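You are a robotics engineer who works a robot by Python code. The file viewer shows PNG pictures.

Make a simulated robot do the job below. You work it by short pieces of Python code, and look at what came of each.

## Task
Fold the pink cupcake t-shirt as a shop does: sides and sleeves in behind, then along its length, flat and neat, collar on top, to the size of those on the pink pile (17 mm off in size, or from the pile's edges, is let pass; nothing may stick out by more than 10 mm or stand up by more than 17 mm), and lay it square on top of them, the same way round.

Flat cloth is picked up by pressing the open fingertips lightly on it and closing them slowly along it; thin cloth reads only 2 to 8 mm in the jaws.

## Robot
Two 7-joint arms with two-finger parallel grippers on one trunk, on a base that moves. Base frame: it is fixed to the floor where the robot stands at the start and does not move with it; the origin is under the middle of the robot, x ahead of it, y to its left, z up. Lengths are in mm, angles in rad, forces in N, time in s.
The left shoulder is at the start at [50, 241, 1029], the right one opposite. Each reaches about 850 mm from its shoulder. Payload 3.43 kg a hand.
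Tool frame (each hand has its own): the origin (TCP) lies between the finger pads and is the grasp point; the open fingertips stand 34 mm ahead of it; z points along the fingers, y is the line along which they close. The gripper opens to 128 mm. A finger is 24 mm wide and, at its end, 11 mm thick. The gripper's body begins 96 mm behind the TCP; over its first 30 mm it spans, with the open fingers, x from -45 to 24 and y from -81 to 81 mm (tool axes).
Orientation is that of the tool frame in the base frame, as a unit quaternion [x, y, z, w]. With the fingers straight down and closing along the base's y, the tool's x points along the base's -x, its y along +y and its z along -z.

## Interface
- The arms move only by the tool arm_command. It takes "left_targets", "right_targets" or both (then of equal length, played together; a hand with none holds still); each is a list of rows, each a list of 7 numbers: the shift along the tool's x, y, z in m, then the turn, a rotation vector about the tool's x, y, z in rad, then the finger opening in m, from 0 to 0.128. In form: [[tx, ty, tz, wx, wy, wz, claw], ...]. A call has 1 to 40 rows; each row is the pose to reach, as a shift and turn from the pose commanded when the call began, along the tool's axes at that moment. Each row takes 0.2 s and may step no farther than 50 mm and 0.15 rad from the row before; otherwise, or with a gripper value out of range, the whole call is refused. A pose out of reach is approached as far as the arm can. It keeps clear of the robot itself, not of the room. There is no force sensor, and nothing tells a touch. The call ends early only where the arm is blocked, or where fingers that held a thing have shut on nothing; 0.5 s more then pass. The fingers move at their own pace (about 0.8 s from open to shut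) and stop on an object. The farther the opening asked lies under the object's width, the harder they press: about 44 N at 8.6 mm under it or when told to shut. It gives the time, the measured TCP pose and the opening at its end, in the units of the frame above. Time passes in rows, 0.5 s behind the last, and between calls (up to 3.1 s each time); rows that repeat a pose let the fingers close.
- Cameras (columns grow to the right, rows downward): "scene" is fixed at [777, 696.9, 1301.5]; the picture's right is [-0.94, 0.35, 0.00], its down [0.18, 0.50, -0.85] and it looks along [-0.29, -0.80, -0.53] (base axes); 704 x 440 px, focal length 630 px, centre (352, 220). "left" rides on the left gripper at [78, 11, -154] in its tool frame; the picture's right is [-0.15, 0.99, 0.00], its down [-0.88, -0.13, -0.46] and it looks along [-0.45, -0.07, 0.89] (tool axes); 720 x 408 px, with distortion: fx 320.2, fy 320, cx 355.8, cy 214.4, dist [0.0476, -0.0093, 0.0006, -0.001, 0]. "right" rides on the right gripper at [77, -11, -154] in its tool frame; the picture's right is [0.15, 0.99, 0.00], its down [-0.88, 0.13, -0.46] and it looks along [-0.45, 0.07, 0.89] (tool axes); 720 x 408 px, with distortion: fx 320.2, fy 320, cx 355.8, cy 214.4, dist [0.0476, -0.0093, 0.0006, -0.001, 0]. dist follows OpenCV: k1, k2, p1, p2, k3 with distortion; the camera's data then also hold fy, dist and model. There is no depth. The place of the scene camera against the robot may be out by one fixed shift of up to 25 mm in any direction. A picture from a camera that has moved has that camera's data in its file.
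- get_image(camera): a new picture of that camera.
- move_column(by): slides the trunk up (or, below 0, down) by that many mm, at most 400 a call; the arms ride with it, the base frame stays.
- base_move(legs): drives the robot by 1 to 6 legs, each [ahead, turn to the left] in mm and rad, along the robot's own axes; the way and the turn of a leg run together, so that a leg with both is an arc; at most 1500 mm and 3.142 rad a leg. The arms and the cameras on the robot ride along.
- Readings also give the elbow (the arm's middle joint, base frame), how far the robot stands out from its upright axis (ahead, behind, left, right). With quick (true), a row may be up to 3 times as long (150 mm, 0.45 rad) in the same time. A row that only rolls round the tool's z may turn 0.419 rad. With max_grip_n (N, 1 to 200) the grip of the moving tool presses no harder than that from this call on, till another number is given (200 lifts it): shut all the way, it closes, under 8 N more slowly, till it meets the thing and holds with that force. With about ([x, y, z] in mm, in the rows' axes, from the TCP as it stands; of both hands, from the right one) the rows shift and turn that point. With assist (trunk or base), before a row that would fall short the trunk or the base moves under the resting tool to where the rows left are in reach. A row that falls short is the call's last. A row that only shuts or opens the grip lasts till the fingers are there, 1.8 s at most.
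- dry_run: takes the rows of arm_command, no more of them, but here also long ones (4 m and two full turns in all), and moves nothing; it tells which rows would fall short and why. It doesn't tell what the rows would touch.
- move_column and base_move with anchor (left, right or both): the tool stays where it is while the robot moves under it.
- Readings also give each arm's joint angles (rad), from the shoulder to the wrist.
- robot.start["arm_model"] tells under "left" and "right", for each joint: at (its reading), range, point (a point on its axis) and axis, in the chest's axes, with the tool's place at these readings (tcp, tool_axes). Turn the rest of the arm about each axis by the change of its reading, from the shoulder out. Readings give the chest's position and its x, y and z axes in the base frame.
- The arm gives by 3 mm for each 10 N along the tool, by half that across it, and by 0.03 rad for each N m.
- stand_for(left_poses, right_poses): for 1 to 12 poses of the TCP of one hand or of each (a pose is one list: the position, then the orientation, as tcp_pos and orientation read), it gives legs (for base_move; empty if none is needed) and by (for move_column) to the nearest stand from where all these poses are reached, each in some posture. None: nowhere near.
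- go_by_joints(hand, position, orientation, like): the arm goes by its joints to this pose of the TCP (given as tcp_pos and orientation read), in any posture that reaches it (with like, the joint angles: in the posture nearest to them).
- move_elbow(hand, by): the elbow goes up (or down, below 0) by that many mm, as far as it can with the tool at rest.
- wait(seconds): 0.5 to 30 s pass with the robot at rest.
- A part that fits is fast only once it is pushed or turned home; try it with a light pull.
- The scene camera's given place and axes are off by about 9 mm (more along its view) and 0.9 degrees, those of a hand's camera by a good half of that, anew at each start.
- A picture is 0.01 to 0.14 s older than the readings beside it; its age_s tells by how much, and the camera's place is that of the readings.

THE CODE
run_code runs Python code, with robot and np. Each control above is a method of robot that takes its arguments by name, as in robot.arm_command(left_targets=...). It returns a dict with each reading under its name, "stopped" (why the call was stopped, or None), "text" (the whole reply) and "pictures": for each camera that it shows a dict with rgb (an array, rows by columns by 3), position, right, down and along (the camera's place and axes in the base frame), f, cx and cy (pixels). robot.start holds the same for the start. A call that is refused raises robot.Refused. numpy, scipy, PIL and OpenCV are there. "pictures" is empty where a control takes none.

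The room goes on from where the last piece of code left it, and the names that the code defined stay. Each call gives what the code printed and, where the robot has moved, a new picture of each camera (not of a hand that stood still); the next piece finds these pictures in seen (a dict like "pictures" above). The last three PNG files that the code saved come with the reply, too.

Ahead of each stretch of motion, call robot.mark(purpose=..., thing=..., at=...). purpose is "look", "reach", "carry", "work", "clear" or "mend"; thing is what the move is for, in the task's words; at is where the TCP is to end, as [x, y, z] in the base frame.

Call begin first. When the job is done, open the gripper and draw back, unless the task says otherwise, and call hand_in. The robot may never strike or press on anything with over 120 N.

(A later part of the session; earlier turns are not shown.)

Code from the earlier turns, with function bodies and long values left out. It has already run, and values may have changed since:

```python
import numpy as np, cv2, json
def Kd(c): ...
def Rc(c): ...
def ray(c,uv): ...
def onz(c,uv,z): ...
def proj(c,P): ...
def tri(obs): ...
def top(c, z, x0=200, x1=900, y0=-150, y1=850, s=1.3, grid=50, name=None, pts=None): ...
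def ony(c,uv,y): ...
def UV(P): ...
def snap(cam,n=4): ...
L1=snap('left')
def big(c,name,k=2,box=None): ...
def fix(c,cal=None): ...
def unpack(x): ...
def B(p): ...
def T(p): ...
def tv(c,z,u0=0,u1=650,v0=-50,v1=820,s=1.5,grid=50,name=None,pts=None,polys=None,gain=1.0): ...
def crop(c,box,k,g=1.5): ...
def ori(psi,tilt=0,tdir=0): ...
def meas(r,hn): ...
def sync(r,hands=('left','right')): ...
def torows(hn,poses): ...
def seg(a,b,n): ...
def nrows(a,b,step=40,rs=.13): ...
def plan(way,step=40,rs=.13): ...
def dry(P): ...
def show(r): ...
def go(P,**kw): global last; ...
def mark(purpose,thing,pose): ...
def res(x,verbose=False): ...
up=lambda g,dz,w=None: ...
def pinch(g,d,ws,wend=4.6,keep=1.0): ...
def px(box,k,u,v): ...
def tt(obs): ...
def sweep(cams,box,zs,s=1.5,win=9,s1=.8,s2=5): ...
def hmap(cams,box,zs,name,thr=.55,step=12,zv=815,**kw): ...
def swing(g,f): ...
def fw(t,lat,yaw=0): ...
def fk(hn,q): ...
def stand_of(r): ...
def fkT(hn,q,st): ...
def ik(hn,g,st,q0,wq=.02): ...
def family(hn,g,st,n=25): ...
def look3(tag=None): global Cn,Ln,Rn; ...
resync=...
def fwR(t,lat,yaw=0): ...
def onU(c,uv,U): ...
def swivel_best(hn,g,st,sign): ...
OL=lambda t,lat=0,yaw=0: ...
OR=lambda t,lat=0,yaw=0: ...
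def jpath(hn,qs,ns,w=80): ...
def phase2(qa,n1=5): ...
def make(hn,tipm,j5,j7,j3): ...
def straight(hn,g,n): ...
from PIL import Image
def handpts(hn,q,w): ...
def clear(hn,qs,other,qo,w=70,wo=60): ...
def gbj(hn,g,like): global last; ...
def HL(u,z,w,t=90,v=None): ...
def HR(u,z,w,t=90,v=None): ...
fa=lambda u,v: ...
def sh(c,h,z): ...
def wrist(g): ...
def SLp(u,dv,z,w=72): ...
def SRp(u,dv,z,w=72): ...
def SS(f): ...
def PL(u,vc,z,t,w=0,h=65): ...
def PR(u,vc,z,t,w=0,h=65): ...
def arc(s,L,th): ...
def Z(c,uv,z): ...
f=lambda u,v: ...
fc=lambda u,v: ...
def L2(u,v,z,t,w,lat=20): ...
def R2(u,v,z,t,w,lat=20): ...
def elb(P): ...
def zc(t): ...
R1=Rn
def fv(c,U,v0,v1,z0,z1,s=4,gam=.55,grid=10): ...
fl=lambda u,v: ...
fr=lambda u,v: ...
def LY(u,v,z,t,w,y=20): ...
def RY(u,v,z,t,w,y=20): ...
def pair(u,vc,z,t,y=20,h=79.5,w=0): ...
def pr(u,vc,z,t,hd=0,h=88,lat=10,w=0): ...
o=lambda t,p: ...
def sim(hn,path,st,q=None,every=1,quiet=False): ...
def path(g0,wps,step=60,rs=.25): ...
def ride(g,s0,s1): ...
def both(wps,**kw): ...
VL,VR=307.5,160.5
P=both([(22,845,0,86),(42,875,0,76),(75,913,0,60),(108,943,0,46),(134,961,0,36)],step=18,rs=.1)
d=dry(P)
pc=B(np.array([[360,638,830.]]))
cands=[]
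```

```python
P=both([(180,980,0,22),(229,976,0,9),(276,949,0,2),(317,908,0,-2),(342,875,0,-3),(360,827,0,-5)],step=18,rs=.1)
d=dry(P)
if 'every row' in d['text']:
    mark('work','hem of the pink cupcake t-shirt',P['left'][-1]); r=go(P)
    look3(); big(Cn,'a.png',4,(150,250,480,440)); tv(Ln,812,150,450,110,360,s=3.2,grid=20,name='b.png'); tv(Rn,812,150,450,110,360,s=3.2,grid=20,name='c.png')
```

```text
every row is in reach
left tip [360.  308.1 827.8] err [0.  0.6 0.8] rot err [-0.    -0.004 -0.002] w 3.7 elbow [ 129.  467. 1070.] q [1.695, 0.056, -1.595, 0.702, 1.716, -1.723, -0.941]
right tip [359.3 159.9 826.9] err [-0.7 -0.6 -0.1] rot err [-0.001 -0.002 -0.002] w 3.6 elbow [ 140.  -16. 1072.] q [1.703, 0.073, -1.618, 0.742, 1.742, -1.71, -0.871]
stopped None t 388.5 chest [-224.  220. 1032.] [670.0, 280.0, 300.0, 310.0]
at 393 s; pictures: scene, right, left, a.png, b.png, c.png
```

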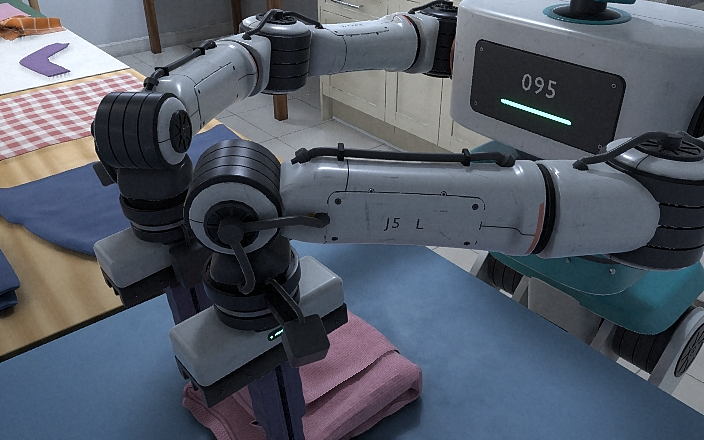

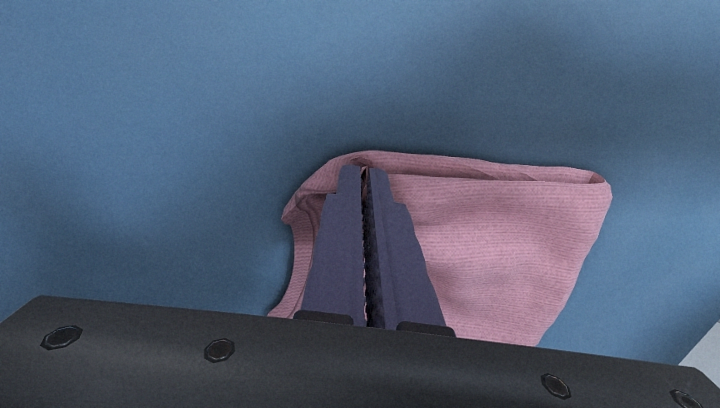

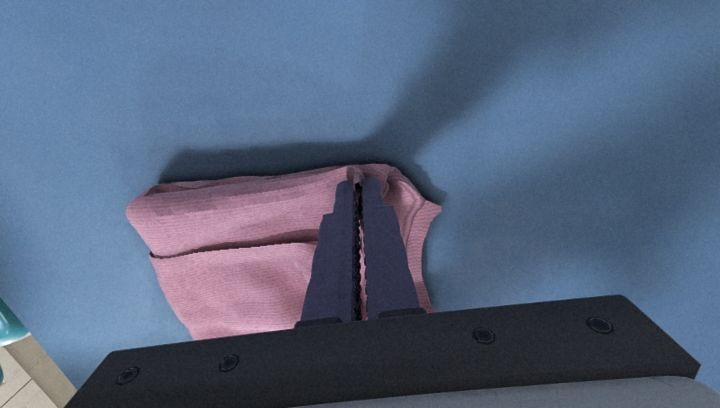

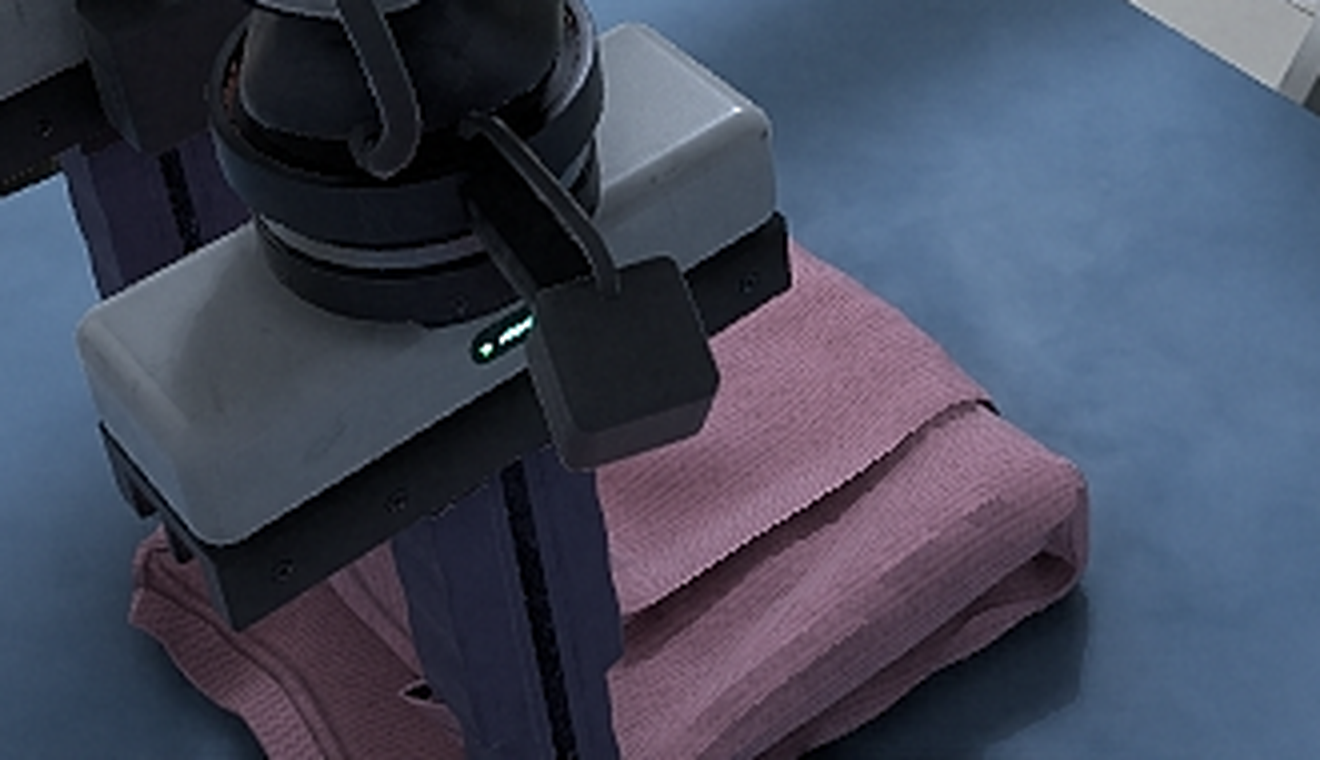

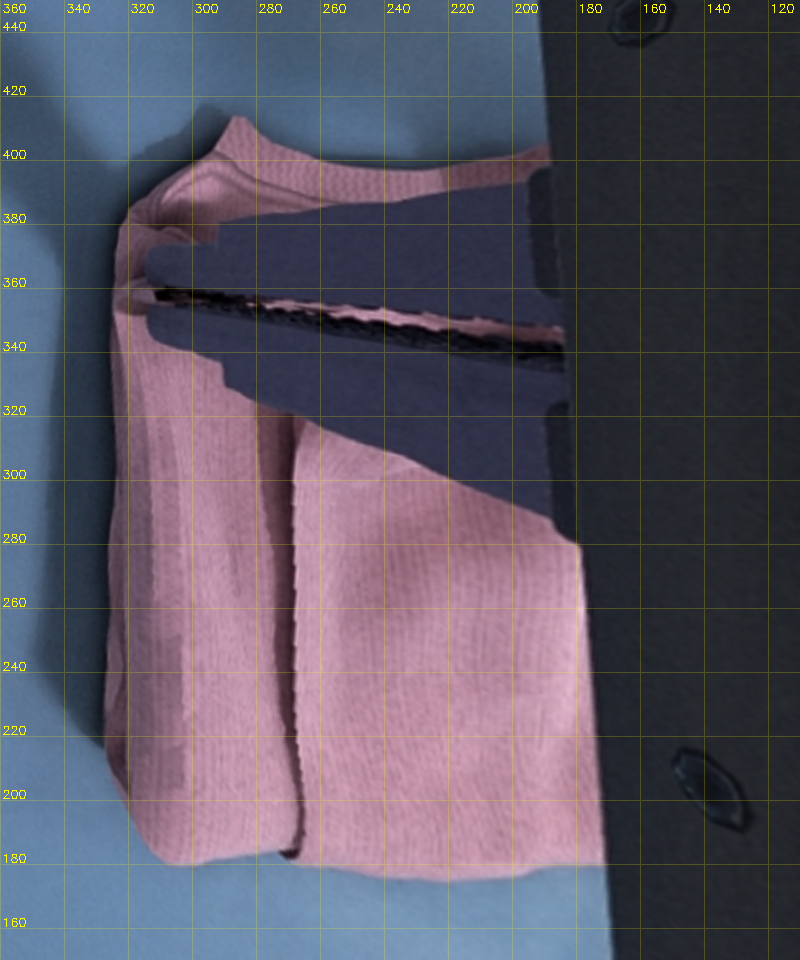

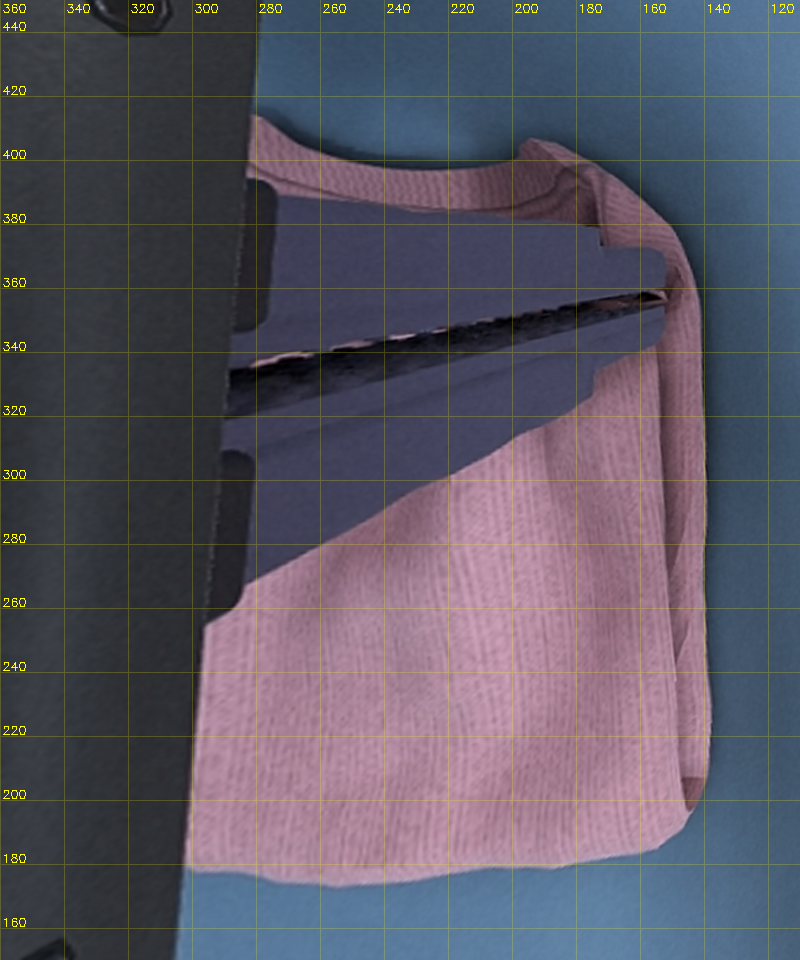

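```python
def pinkmask(c):
    im=c['rgb'].astype(float); return ((im[...,0]-im[...,1])>18)&(im[...,0]>im[...,2]*1.02)
def edgeU(c,z,v,u0,u1,inner=+1):
    us=np.arange(u0,u1,.25); uv=proj(fix(c),B(np.c_[us,np.full(len(us),v),np.full(len(us),z)]))
    im=c['rgb'].astype(np.float32); m=(im[...,0]-im[...,1])/(im.sum(2)+1)*3
    val=cv2.remap(m,uv[:,0].astype(np.float32)[None],uv[:,1].astype(np.float32)[None],cv2.INTER_LINEAR)[0]
    k=np.where(val>-.02)[0]
    return us[k[0]] if inner>0 else us[k[-1]]
for v in [165,185,205,225,245,265,285,300]:
    rows=[]
    for nm,c in (('L',Ln),('R',Rn),('C',Cn)):
        p=T(fix(c)['position']); u=edgeU(c,820,v,120,240)
        d=np.array([u-p[0],820-p[2]]); d/=np.linalg.norm(d); n=np.array([-d[1],d[0]]); n*=np.sign(n[0])  # normal pointing +U (into the cloth)
        rows.append((nm,u,n))
    out=[]
    for nm,u,n in rows:
        out.append((nm,round(u,1),[round(float(u+(R-n[1]*(800+R-820))/n[0]-R),1) for R in (10,14,18)]))
    print(v,out)
print([ (v,round(edgeU(Ln,806,v,380,440,-1),1),round(edgeU(Rn,806,v,380,440,-1),1)) for v in (195,200,235,280,286)])
print(T(Cn['position']),T(Ln['position']))
```

```text
Traceback (most recent call last):
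  File "code155", line 12, in <module>
    p=T(fix(c)['position']); u=edgeU(c,820,v,120,240)
                               ~~~~~^^^^^^^^^^^^^^^^^
  File "code155", line 8, in edgeU
    return us[k[0]] if inner>0 else us[k[-1]]
              ~^^^
IndexError: index 0 is out of bounds for axis 0 with size 0
at 393 s; pictures: none, as the robot has not moved
```

```python
def edgeU(c,z,v,u0,u1,inner=+1,thr=.04):
    us=np.arange(u0,u1,.25); uv=proj(fix(c),B(np.c_[us,np.full(len(us),v),np.full(len(us),z)]))
    im=c['rgb'].astype(np.float32); m=(im[...,0]-im[...,1])/(im.sum(2)+1)*3
    val=cv2.remap(m,uv[:,0].astype(np.float32)[None],uv[:,1].astype(np.float32)[None],cv2.INTER_LINEAR)[0]
    k=np.where(val>thr)[0]
    if len(k)==0: return np.nan
    return float(us[k[0]] if inner>0 else us[k[-1]])
for v in [165,185,205,225,245,265,285,300]:
    out=[]
    for nm,c in (('L',Ln),('R',Rn),('C',Cn)):
        p=T(fix(c)['position']); u=edgeU(c,820,v,120,240)
        d=np.array([u-p[0],820-p[2]]); d/=np.linalg.norm(d); n=np.array([-d[1],d[0]]); n*=np.sign(n[0])
        out.append((nm,u,[round(float(u+(R-n[1]*(800+R-820))/n[0]-R),1) for R in (10,14,18)]))
    print(v,out)
print([ (v,edgeU(Ln,806,v,380,440,-1),edgeU(Rn,806,v,380,440,-1)) for v in (195,200,235,280,286)])
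print(T(Cn['position']),T(Ln['position']))
```

```text
165 [('L', nan, [nan, nan, nan]), ('R', 191.5, [185.4, 191.6, 197.9]), ('C', nan, [nan, nan, nan])]
185 [('L', 187.75, [181.9, 187.6, 193.3]), ('R', 188.0, [181.9, 188.2, 194.6]), ('C', 190.75, [185.7, 189.8, 193.9])]
205 [('L', 185.0, [179.1, 184.9, 190.7]), ('R', 187.75, [181.6, 188.0, 194.4]), ('C', 188.75, [183.7, 187.8, 191.9])]
225 [('L', 183.25, [177.3, 183.2, 189.1]), ('R', 184.25, [178.1, 184.6, 191.1]), ('C', 187.25, [182.2, 186.3, 190.4])]
245 [('L', 184.25, [178.3, 184.2, 190.0]), ('R', 182.75, [176.5, 183.1, 189.7]), ('C', 187.75, [182.7, 186.8, 190.9])]
265 [('L', 187.5, [181.6, 187.3, 193.1]), ('R', 184.0, [177.8, 184.3, 190.9]), ('C', 190.75, [185.7, 189.8, 193.9])]
285 [('L', 191.5, [185.7, 191.3, 196.9]), ('R', 187.0, [180.8, 187.3, 193.7]), ('C', 194.75, [189.7, 193.8, 197.8])]
300 [('L', 188.75, [182.9, 188.6, 194.3]), ('R', nan, [nan, nan, nan]), ('C', 193.25, [188.2, 192.3, 196.3])]
[(195, 402.25, 407.0), (200, 401.5, 406.0), (235, 397.75, 397.5), (280, 414.0, 411.5), (286, 412.75, 414.75)]
[ 544.01227925  631.52850294 1301.5       ] [ 387.80591156  385.13870872 1014.9       ]
at 393 s; pictures: none, as the robot has not moved
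```

```python
P=both([(363,824,0,-5),(363,824,12,-5),(368,824,22,-4),(373,824.5,30,-3),(379,825,32,-1),(385,826,32,1),(388,832,32,2),(380,860,32,3),(360,895,32,3)],step=[8,8,8,8,8,8,8,30,40],rs=.1)
d=dry(P)
if 'every row' in d['text']:
    mark('clear','hem of the pink cupcake t-shirt',P['left'][-1]); r=go(P)
    look3(); hmap([Ln,Rn],(160,430,120,350),np.arange(798,850,.5),'a.png',zv=820,step=12); tv(Ln,815,150,450,110,360,s=3.2,grid=20,name='b.png'); tv(Rn,815,150,450,110,360,s=3.2,grid=20,name='c.png')
```

```text
every row is in reach
left tip [359.1 307.5 896.1] err [-0.9  0.   1.1] rot err [-0.005  0.    -0.002] w 32.6 elbow [ 120.  500. 1109.] q [1.824, 0.161, -1.573, 0.937, 1.716, -1.707, -0.808]
right tip [359.5 160.7 895. ] err [-0.5  0.2  0. ] rot err [ 0.001  0.002 -0.002] w 31.8 elbow [ 131.  -43. 1112.] q [1.834, 0.162, -1.599, 0.953, 1.738, -1.696, -0.749]
stopped None t 395.9 chest [-224.  220. 1032.] [640.0, 280.0, 330.0, 340.0]
at 396 s; pictures: scene, right, left, a.png, b.png, c.png
```

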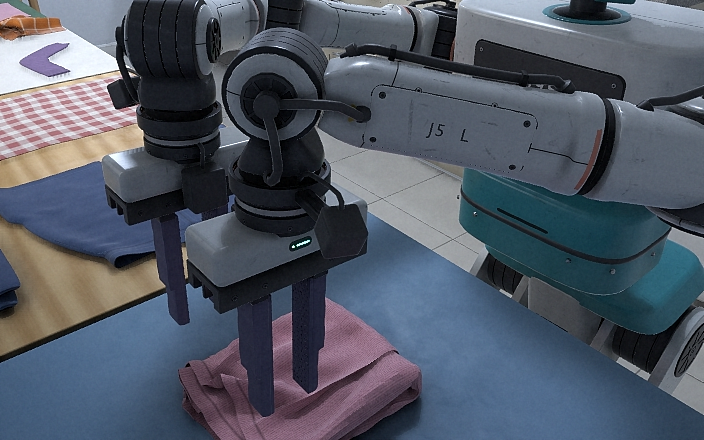

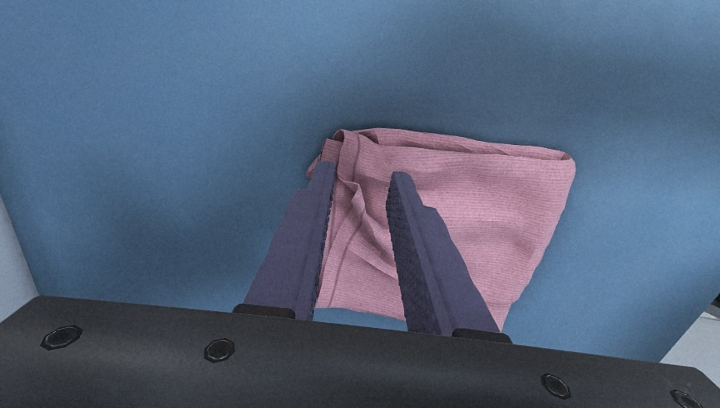

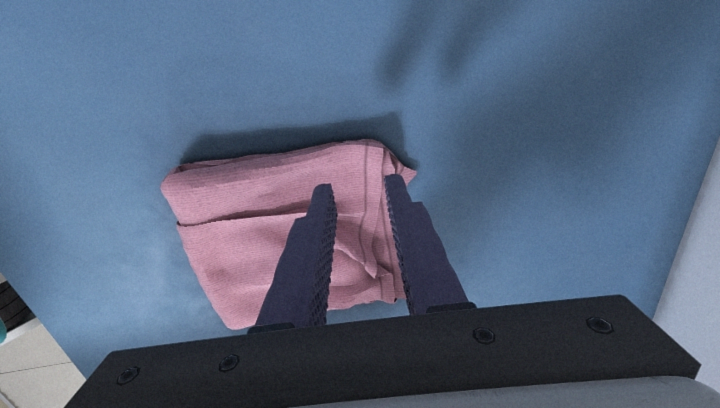

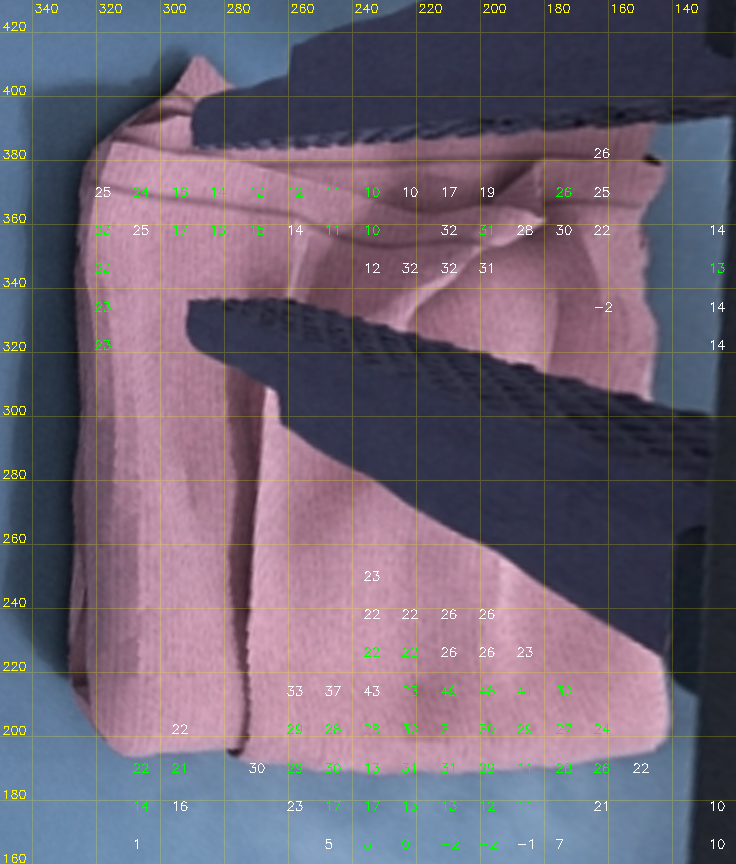

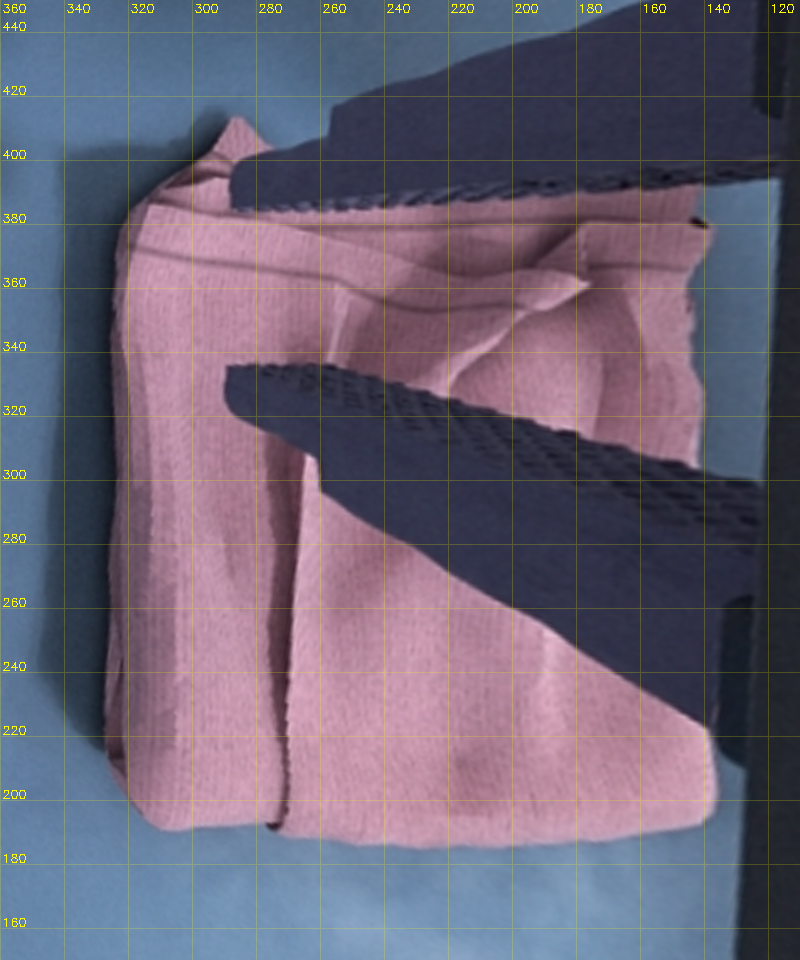

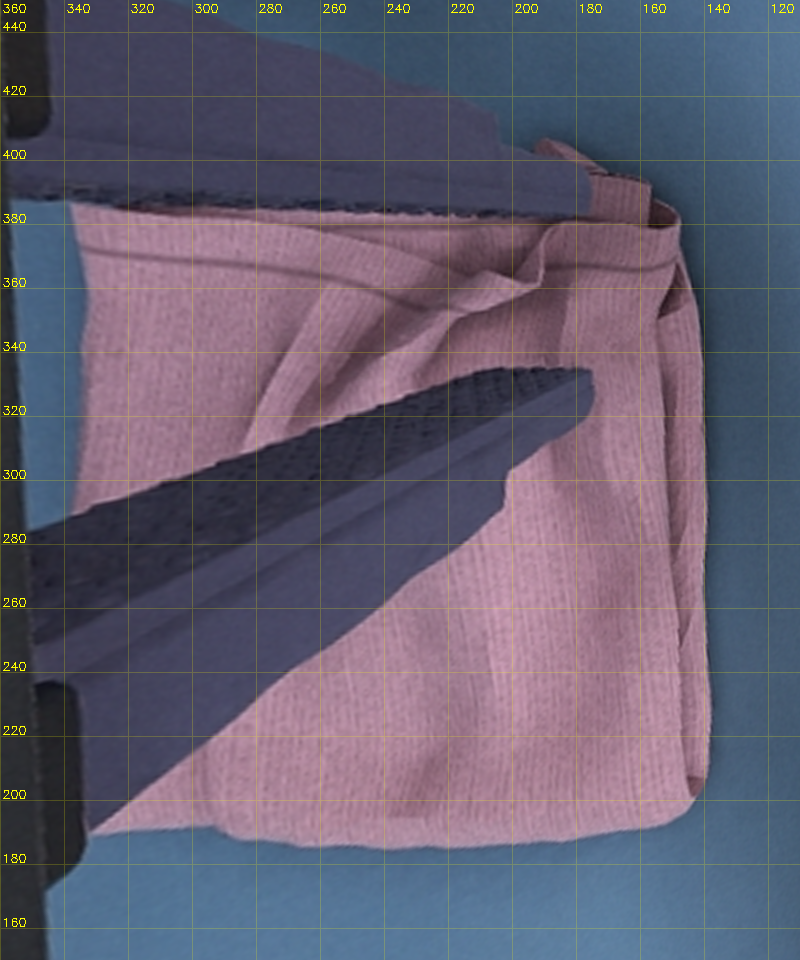

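```python
Lw=[((330,285,890),ori(125),70),((292,238,862),ori(172),115),((288,233,835),ori(180),121),((288,233,816),ori(180),121),((288,233,809.4),ori(180),121)]
Rw=[((300,95,905),OR(10,0),36),((225,40,915),OR(18,0),44),((205,30,915),OR(20,0),48),((205,30,915),OR(20,0),48),((205,30,915),OR(20,0),48)]
P=plan({'left':Lw,'right':Rw},step=[30,30,18,10,4],rs=.14)
turn=lambda th,u,v=233:((u,v,809.4),ori(180-th),121)
ex=[turn(3,284),turn(8,276),turn(14,267),turn(21,258),turn(28,249),turn(35,240),turn(42,232),turn(48,226)]
P['left']+=ex; P['right']+=[Rw[-1]]*len(ex)
print(len(P['left']))
d=dry(P)
if 'every row' in d['text']:
    mark('work','folded pink cupcake t-shirt',turn(180,54)); r=go(P)
    look3(); big(Cn,'a.png',4,(200,220,530,440)); tv(Ln,815,60,400,70,400,s=3,grid=20,name='b.png'); tv(Rn,815,60,400,70,400,s=3,grid=20,name='c.png')
```

```text
25
every row is in reach
left tip [225.8 233.3 810.9] err [-0.2  0.3  1.5] rot err [-0.003 -0.001  0.002] w 120.9 elbow [ 121.  516. 1089.] q [1.758, 0.215, -1.658, 1.532, 1.756, -1.529, 0.447]
right tip [204.   29.9 914.7] err [-1.  -0.1 -0.3] rot err [-0.002 -0.002 -0.002] w 48.8 elbow [  23. -251. 1114.] q [1.974, 0.927, -1.52, 2.192, 1.648, -1.637, -0.281]
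stopped None t 401.4 chest [-224.  220. 1033.] [520.0, 280.0, 340.0, 540.0]
at 402 s; pictures: scene, right, left, a.png, b.png, c.png
```

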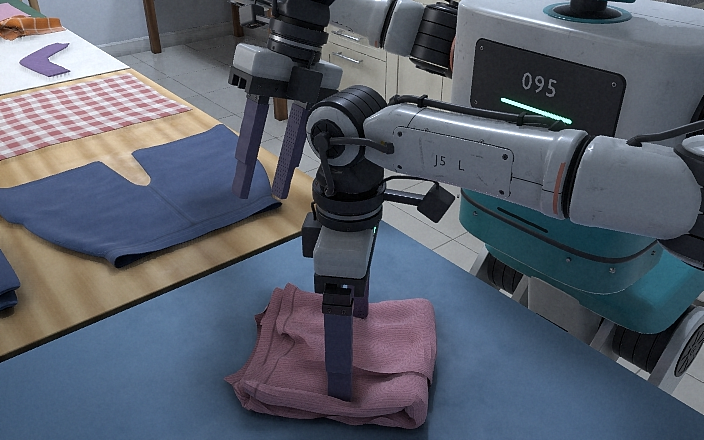

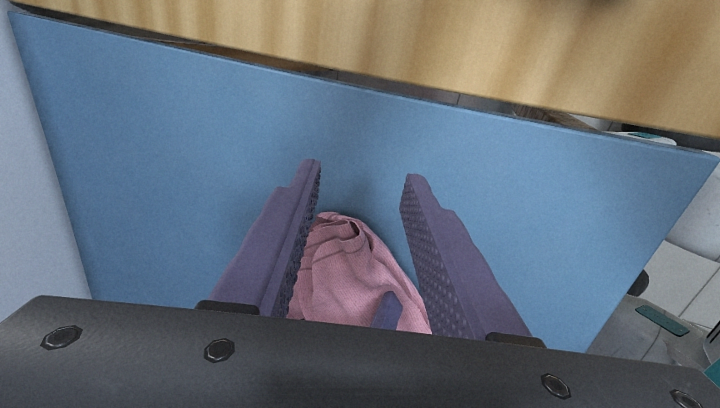

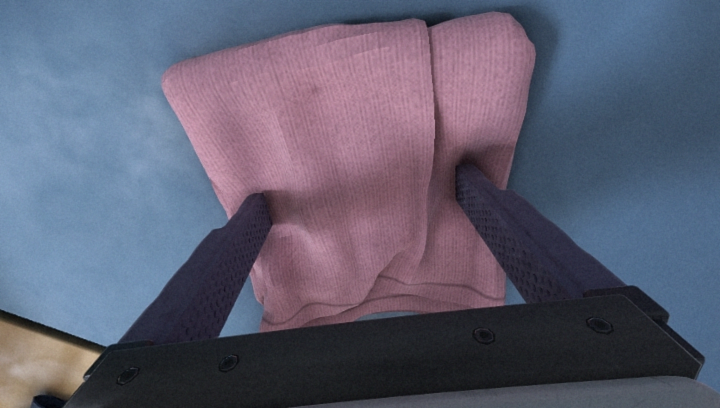

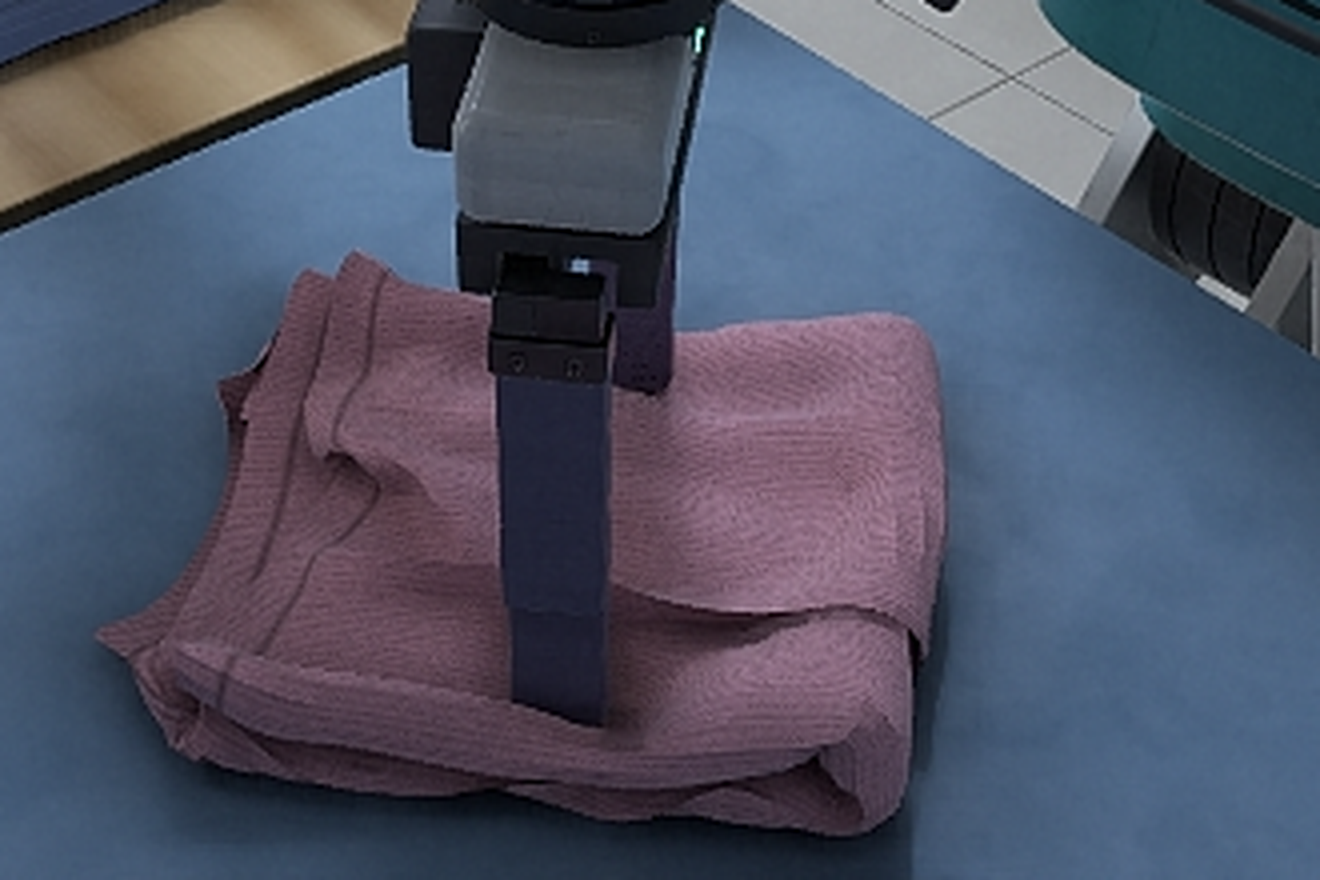

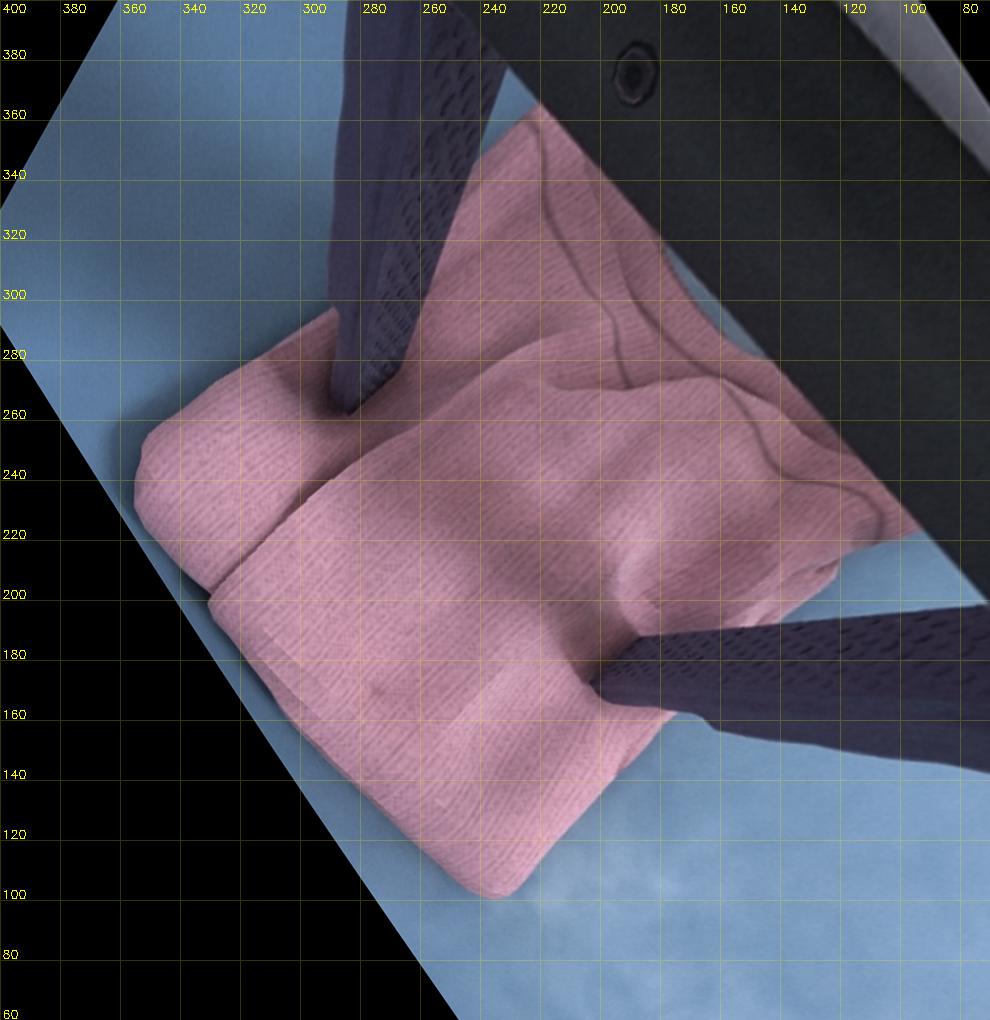

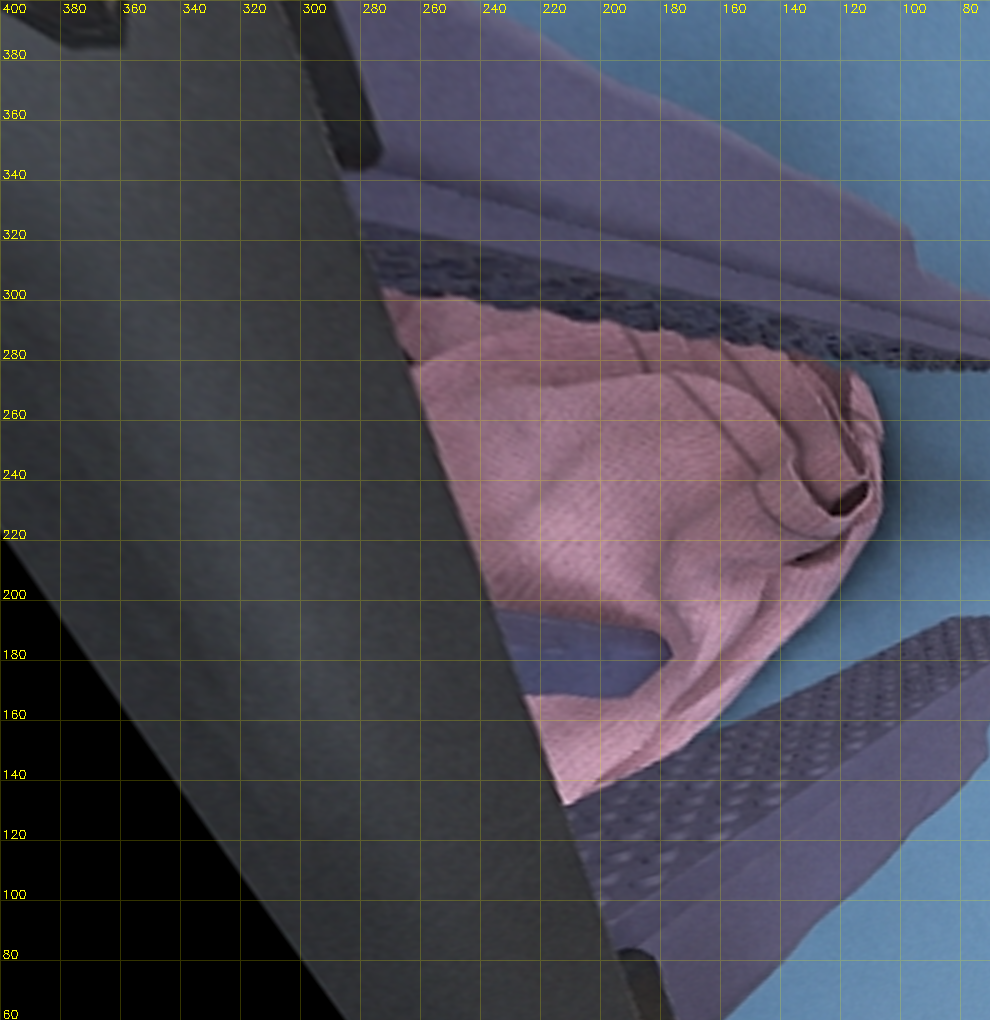

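```python
ths=np.linspace(48,180,20)[1:]; us=np.interp(ths,[48,90,160,180],[226,180,130,112])
L=[turn(t,u) for t,u in zip(ths,us)]+[turn(180,u) for u in np.linspace(112,56,8)[1:]]+[turn(180,56)]
L+=[((56,233,817),ori(0),121),((57,234,835),ori(0),121),((62,238,865),ori(5),112),((72,246,892),ori(12),100)]
P={'left':L}
d=dry(P)
if 'every row' in d['text']:
    mark('work','folded pink cupcake t-shirt',turn(180,56)); r=go(P)
    look3(); big(Cn,'a.png',4,(300,190,630,410)); tv(Ln,815,-100,200,90,380,s=3.3,grid=20,name='b.png')
```

```text
every row is in reach
left tip [ 71.3 246.1 893.1] err [-0.7  0.1  1.1] rot err [0.    0.    0.001] w 99.6 elbow [ 109.  541. 1118.] q [1.847, 0.297, -1.37, 2.028, 1.934, -1.698, -1.169]
right tip [204.1  30.  914.8] err [-0.9  0.  -0.2] rot err [-0.002 -0.002 -0.002] w 48.8 elbow [  23. -251. 1113.] q [1.977, 0.927, -1.518, 2.189, 1.651, -1.641, -0.281]
stopped None t 408.6 chest [-224.  220. 1032.] [460.0, 280.0, 370.0, 540.0]
at 409 s; pictures: scene, left, a.png, b.png
```

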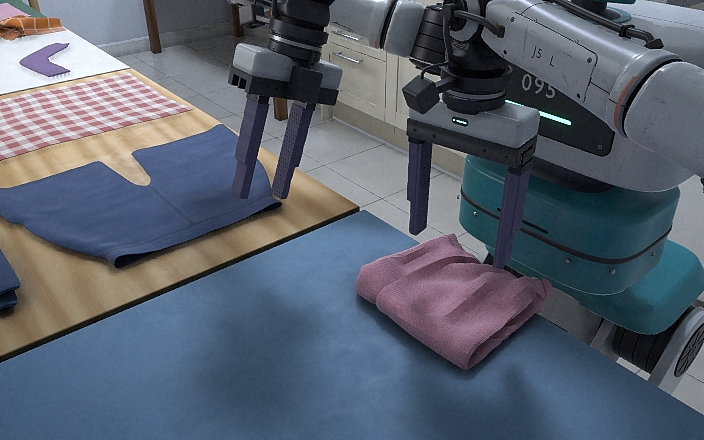

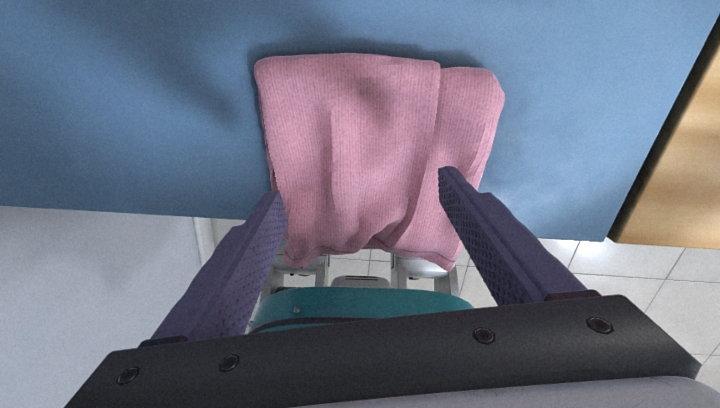

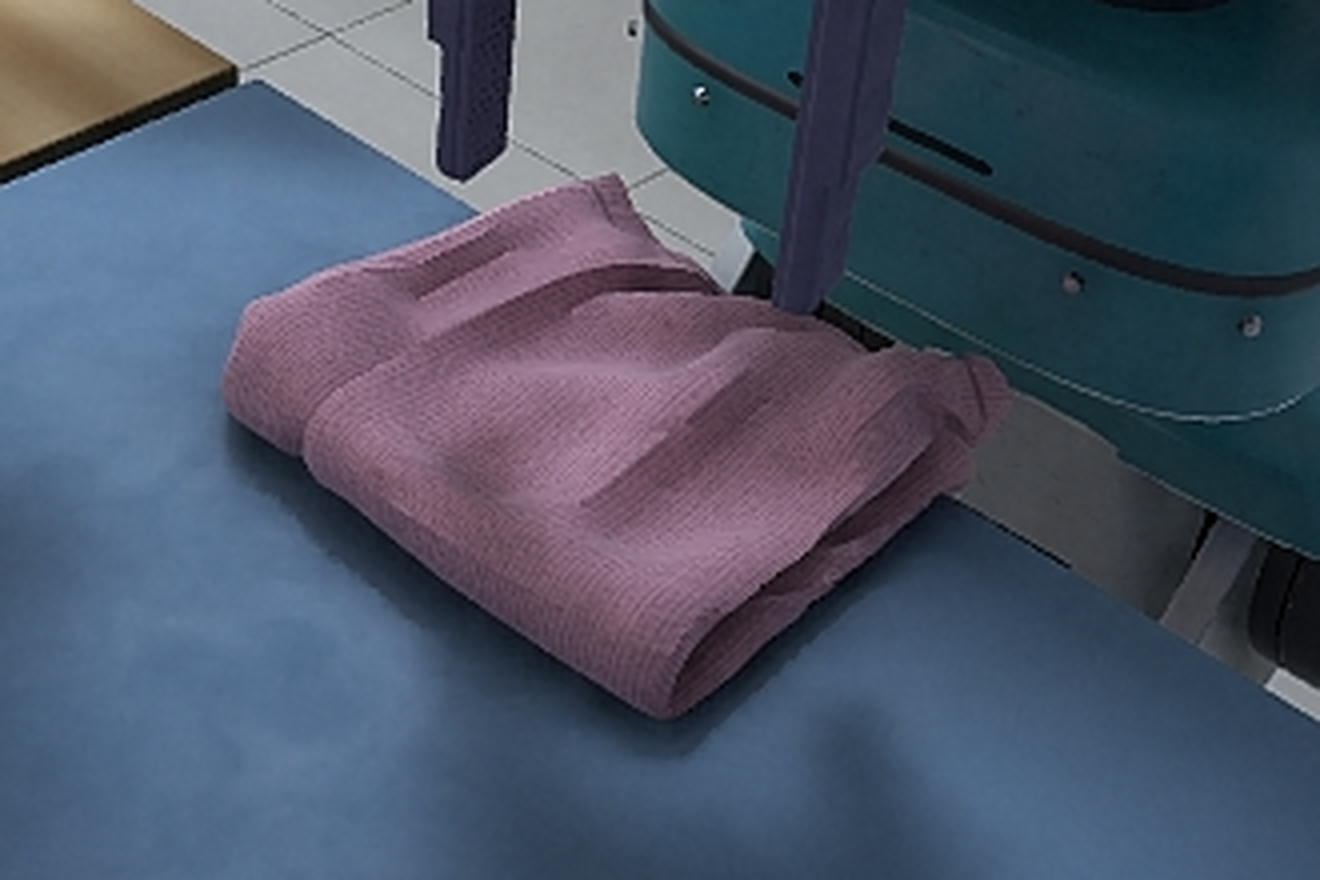

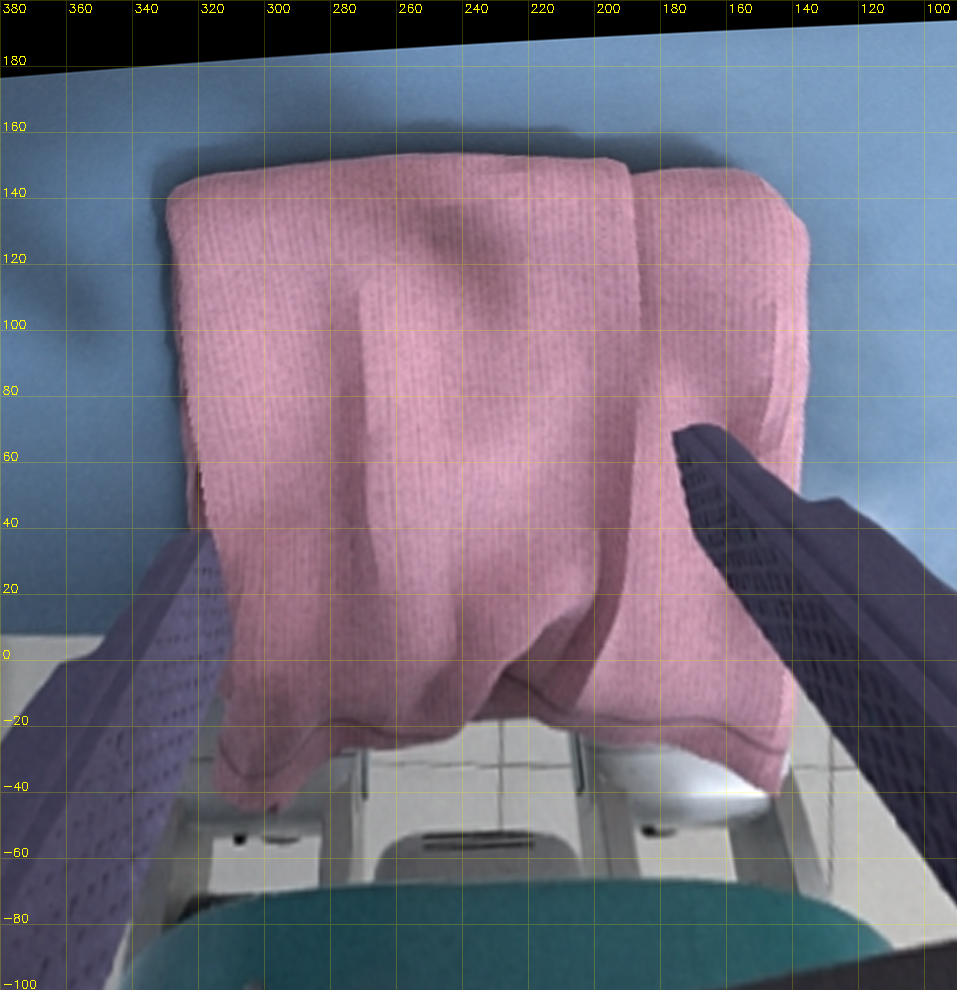

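```python
VL,VR=302,160
P=plan({'left':[((130,290,915),ori(55,15,0),80),HL(220,918,70,35,VL+8)],'right':[HR(212,916,60,26,70),HR(220,918,70,35,VR+8)]},step=35,rs=.14)
d=dry(P)
if 'every row' in d['text']:
    mark('reach','collar end of the folded pink cupcake t-shirt',HL(-7,790,70,90,VL)); go(P)
    r=robot.base_move(legs=[[-385,0]]); last=r; resync(); show(r); print(stand_of(last))
    P=both([(-112,830,70,68),(-78,785,70,90)],step=30,rs=.13)
    d=dry(P)
    if 'every row' in d['text']: go(P)
    look3(); Image.fromarray(np.vstack([fv(Ln,-30,110,360,730,850),fv(Rn,-30,110,360,730,850)])).save('a.png')
    big(Ln,'b.png',4,(260,60,540,310)); big(Rn,'c.png',4,(200,60,480,310))
```

```text
every row is in reach
left tip [219.7 310.  918.8] err [-0.3 -0.   0.8] rot err [-0.005  0.001  0.002] w 69.7 elbow [  68.  611. 1146.] q [1.998, 0.545, -1.578, 2.22, 1.382, -1.569, 0.091]
right tip [219.8 168.1 917.6] err [-0.2  0.1 -0.4] rot err [-0.001  0.002 -0.004] w 68.9 elbow [  95. -129. 1154.] q [2.007, 0.447, -1.585, 2.175, 1.395, -1.604, 0.18]
stopped None t 411.5 chest [-224.  220. 1032.] [480.0, 280.0, 440.0, 410.0]
left tip [-161.6  298.9  919. ] err [0. 0. 0.] rot err [0. 0. 0.] w 69.7 elbow [-310.  602. 1146.] q [1.997, 0.545, -1.576, 2.222, 1.384, -1.569, 0.089]
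right tip [-163.   156.9  917.9] err [0. 0. 0.] rot err [0. 0. 0.] w 68.9 elbow [-289. -140. 1154.] q [2.007, 0.449, -1.583, 2.178, 1.396, -1.602, 0.178]
stopped None t 414.1 chest [-606.  214. 1032.] [480.0, 280.0, 440.0, 410.0]
(array([-605.66479175,  213.52238766, 1032.5       ]), np.float64(0.7308017145472331))
every row is in reach
left tip [-78.7 301.6 785.3] err [-0.7 -0.4  0.3] rot err [-0.004  0.001  0.003] w 69.7 elbow [-261.  520.  972.] q [1.415, 0.243, -2.358, 2.016, -0.309, -1.93, 0.689]
right tip [-79.3 159.6 784.4] err [-1.3 -0.4 -0.6] rot err [-0.001 -0.004 -0.003] w 68.9 elbow [-245.  -26.  995.] q [1.499, 0.051, -2.443, 1.963, -0.082, -1.997, 0.841]
stopped None t 416.1 chest [-606.  213. 1032.] [530.0, 280.0, 370.0, 310.0]
at 416 s; pictures: scene, right, left, a.png, b.png, c.png
```

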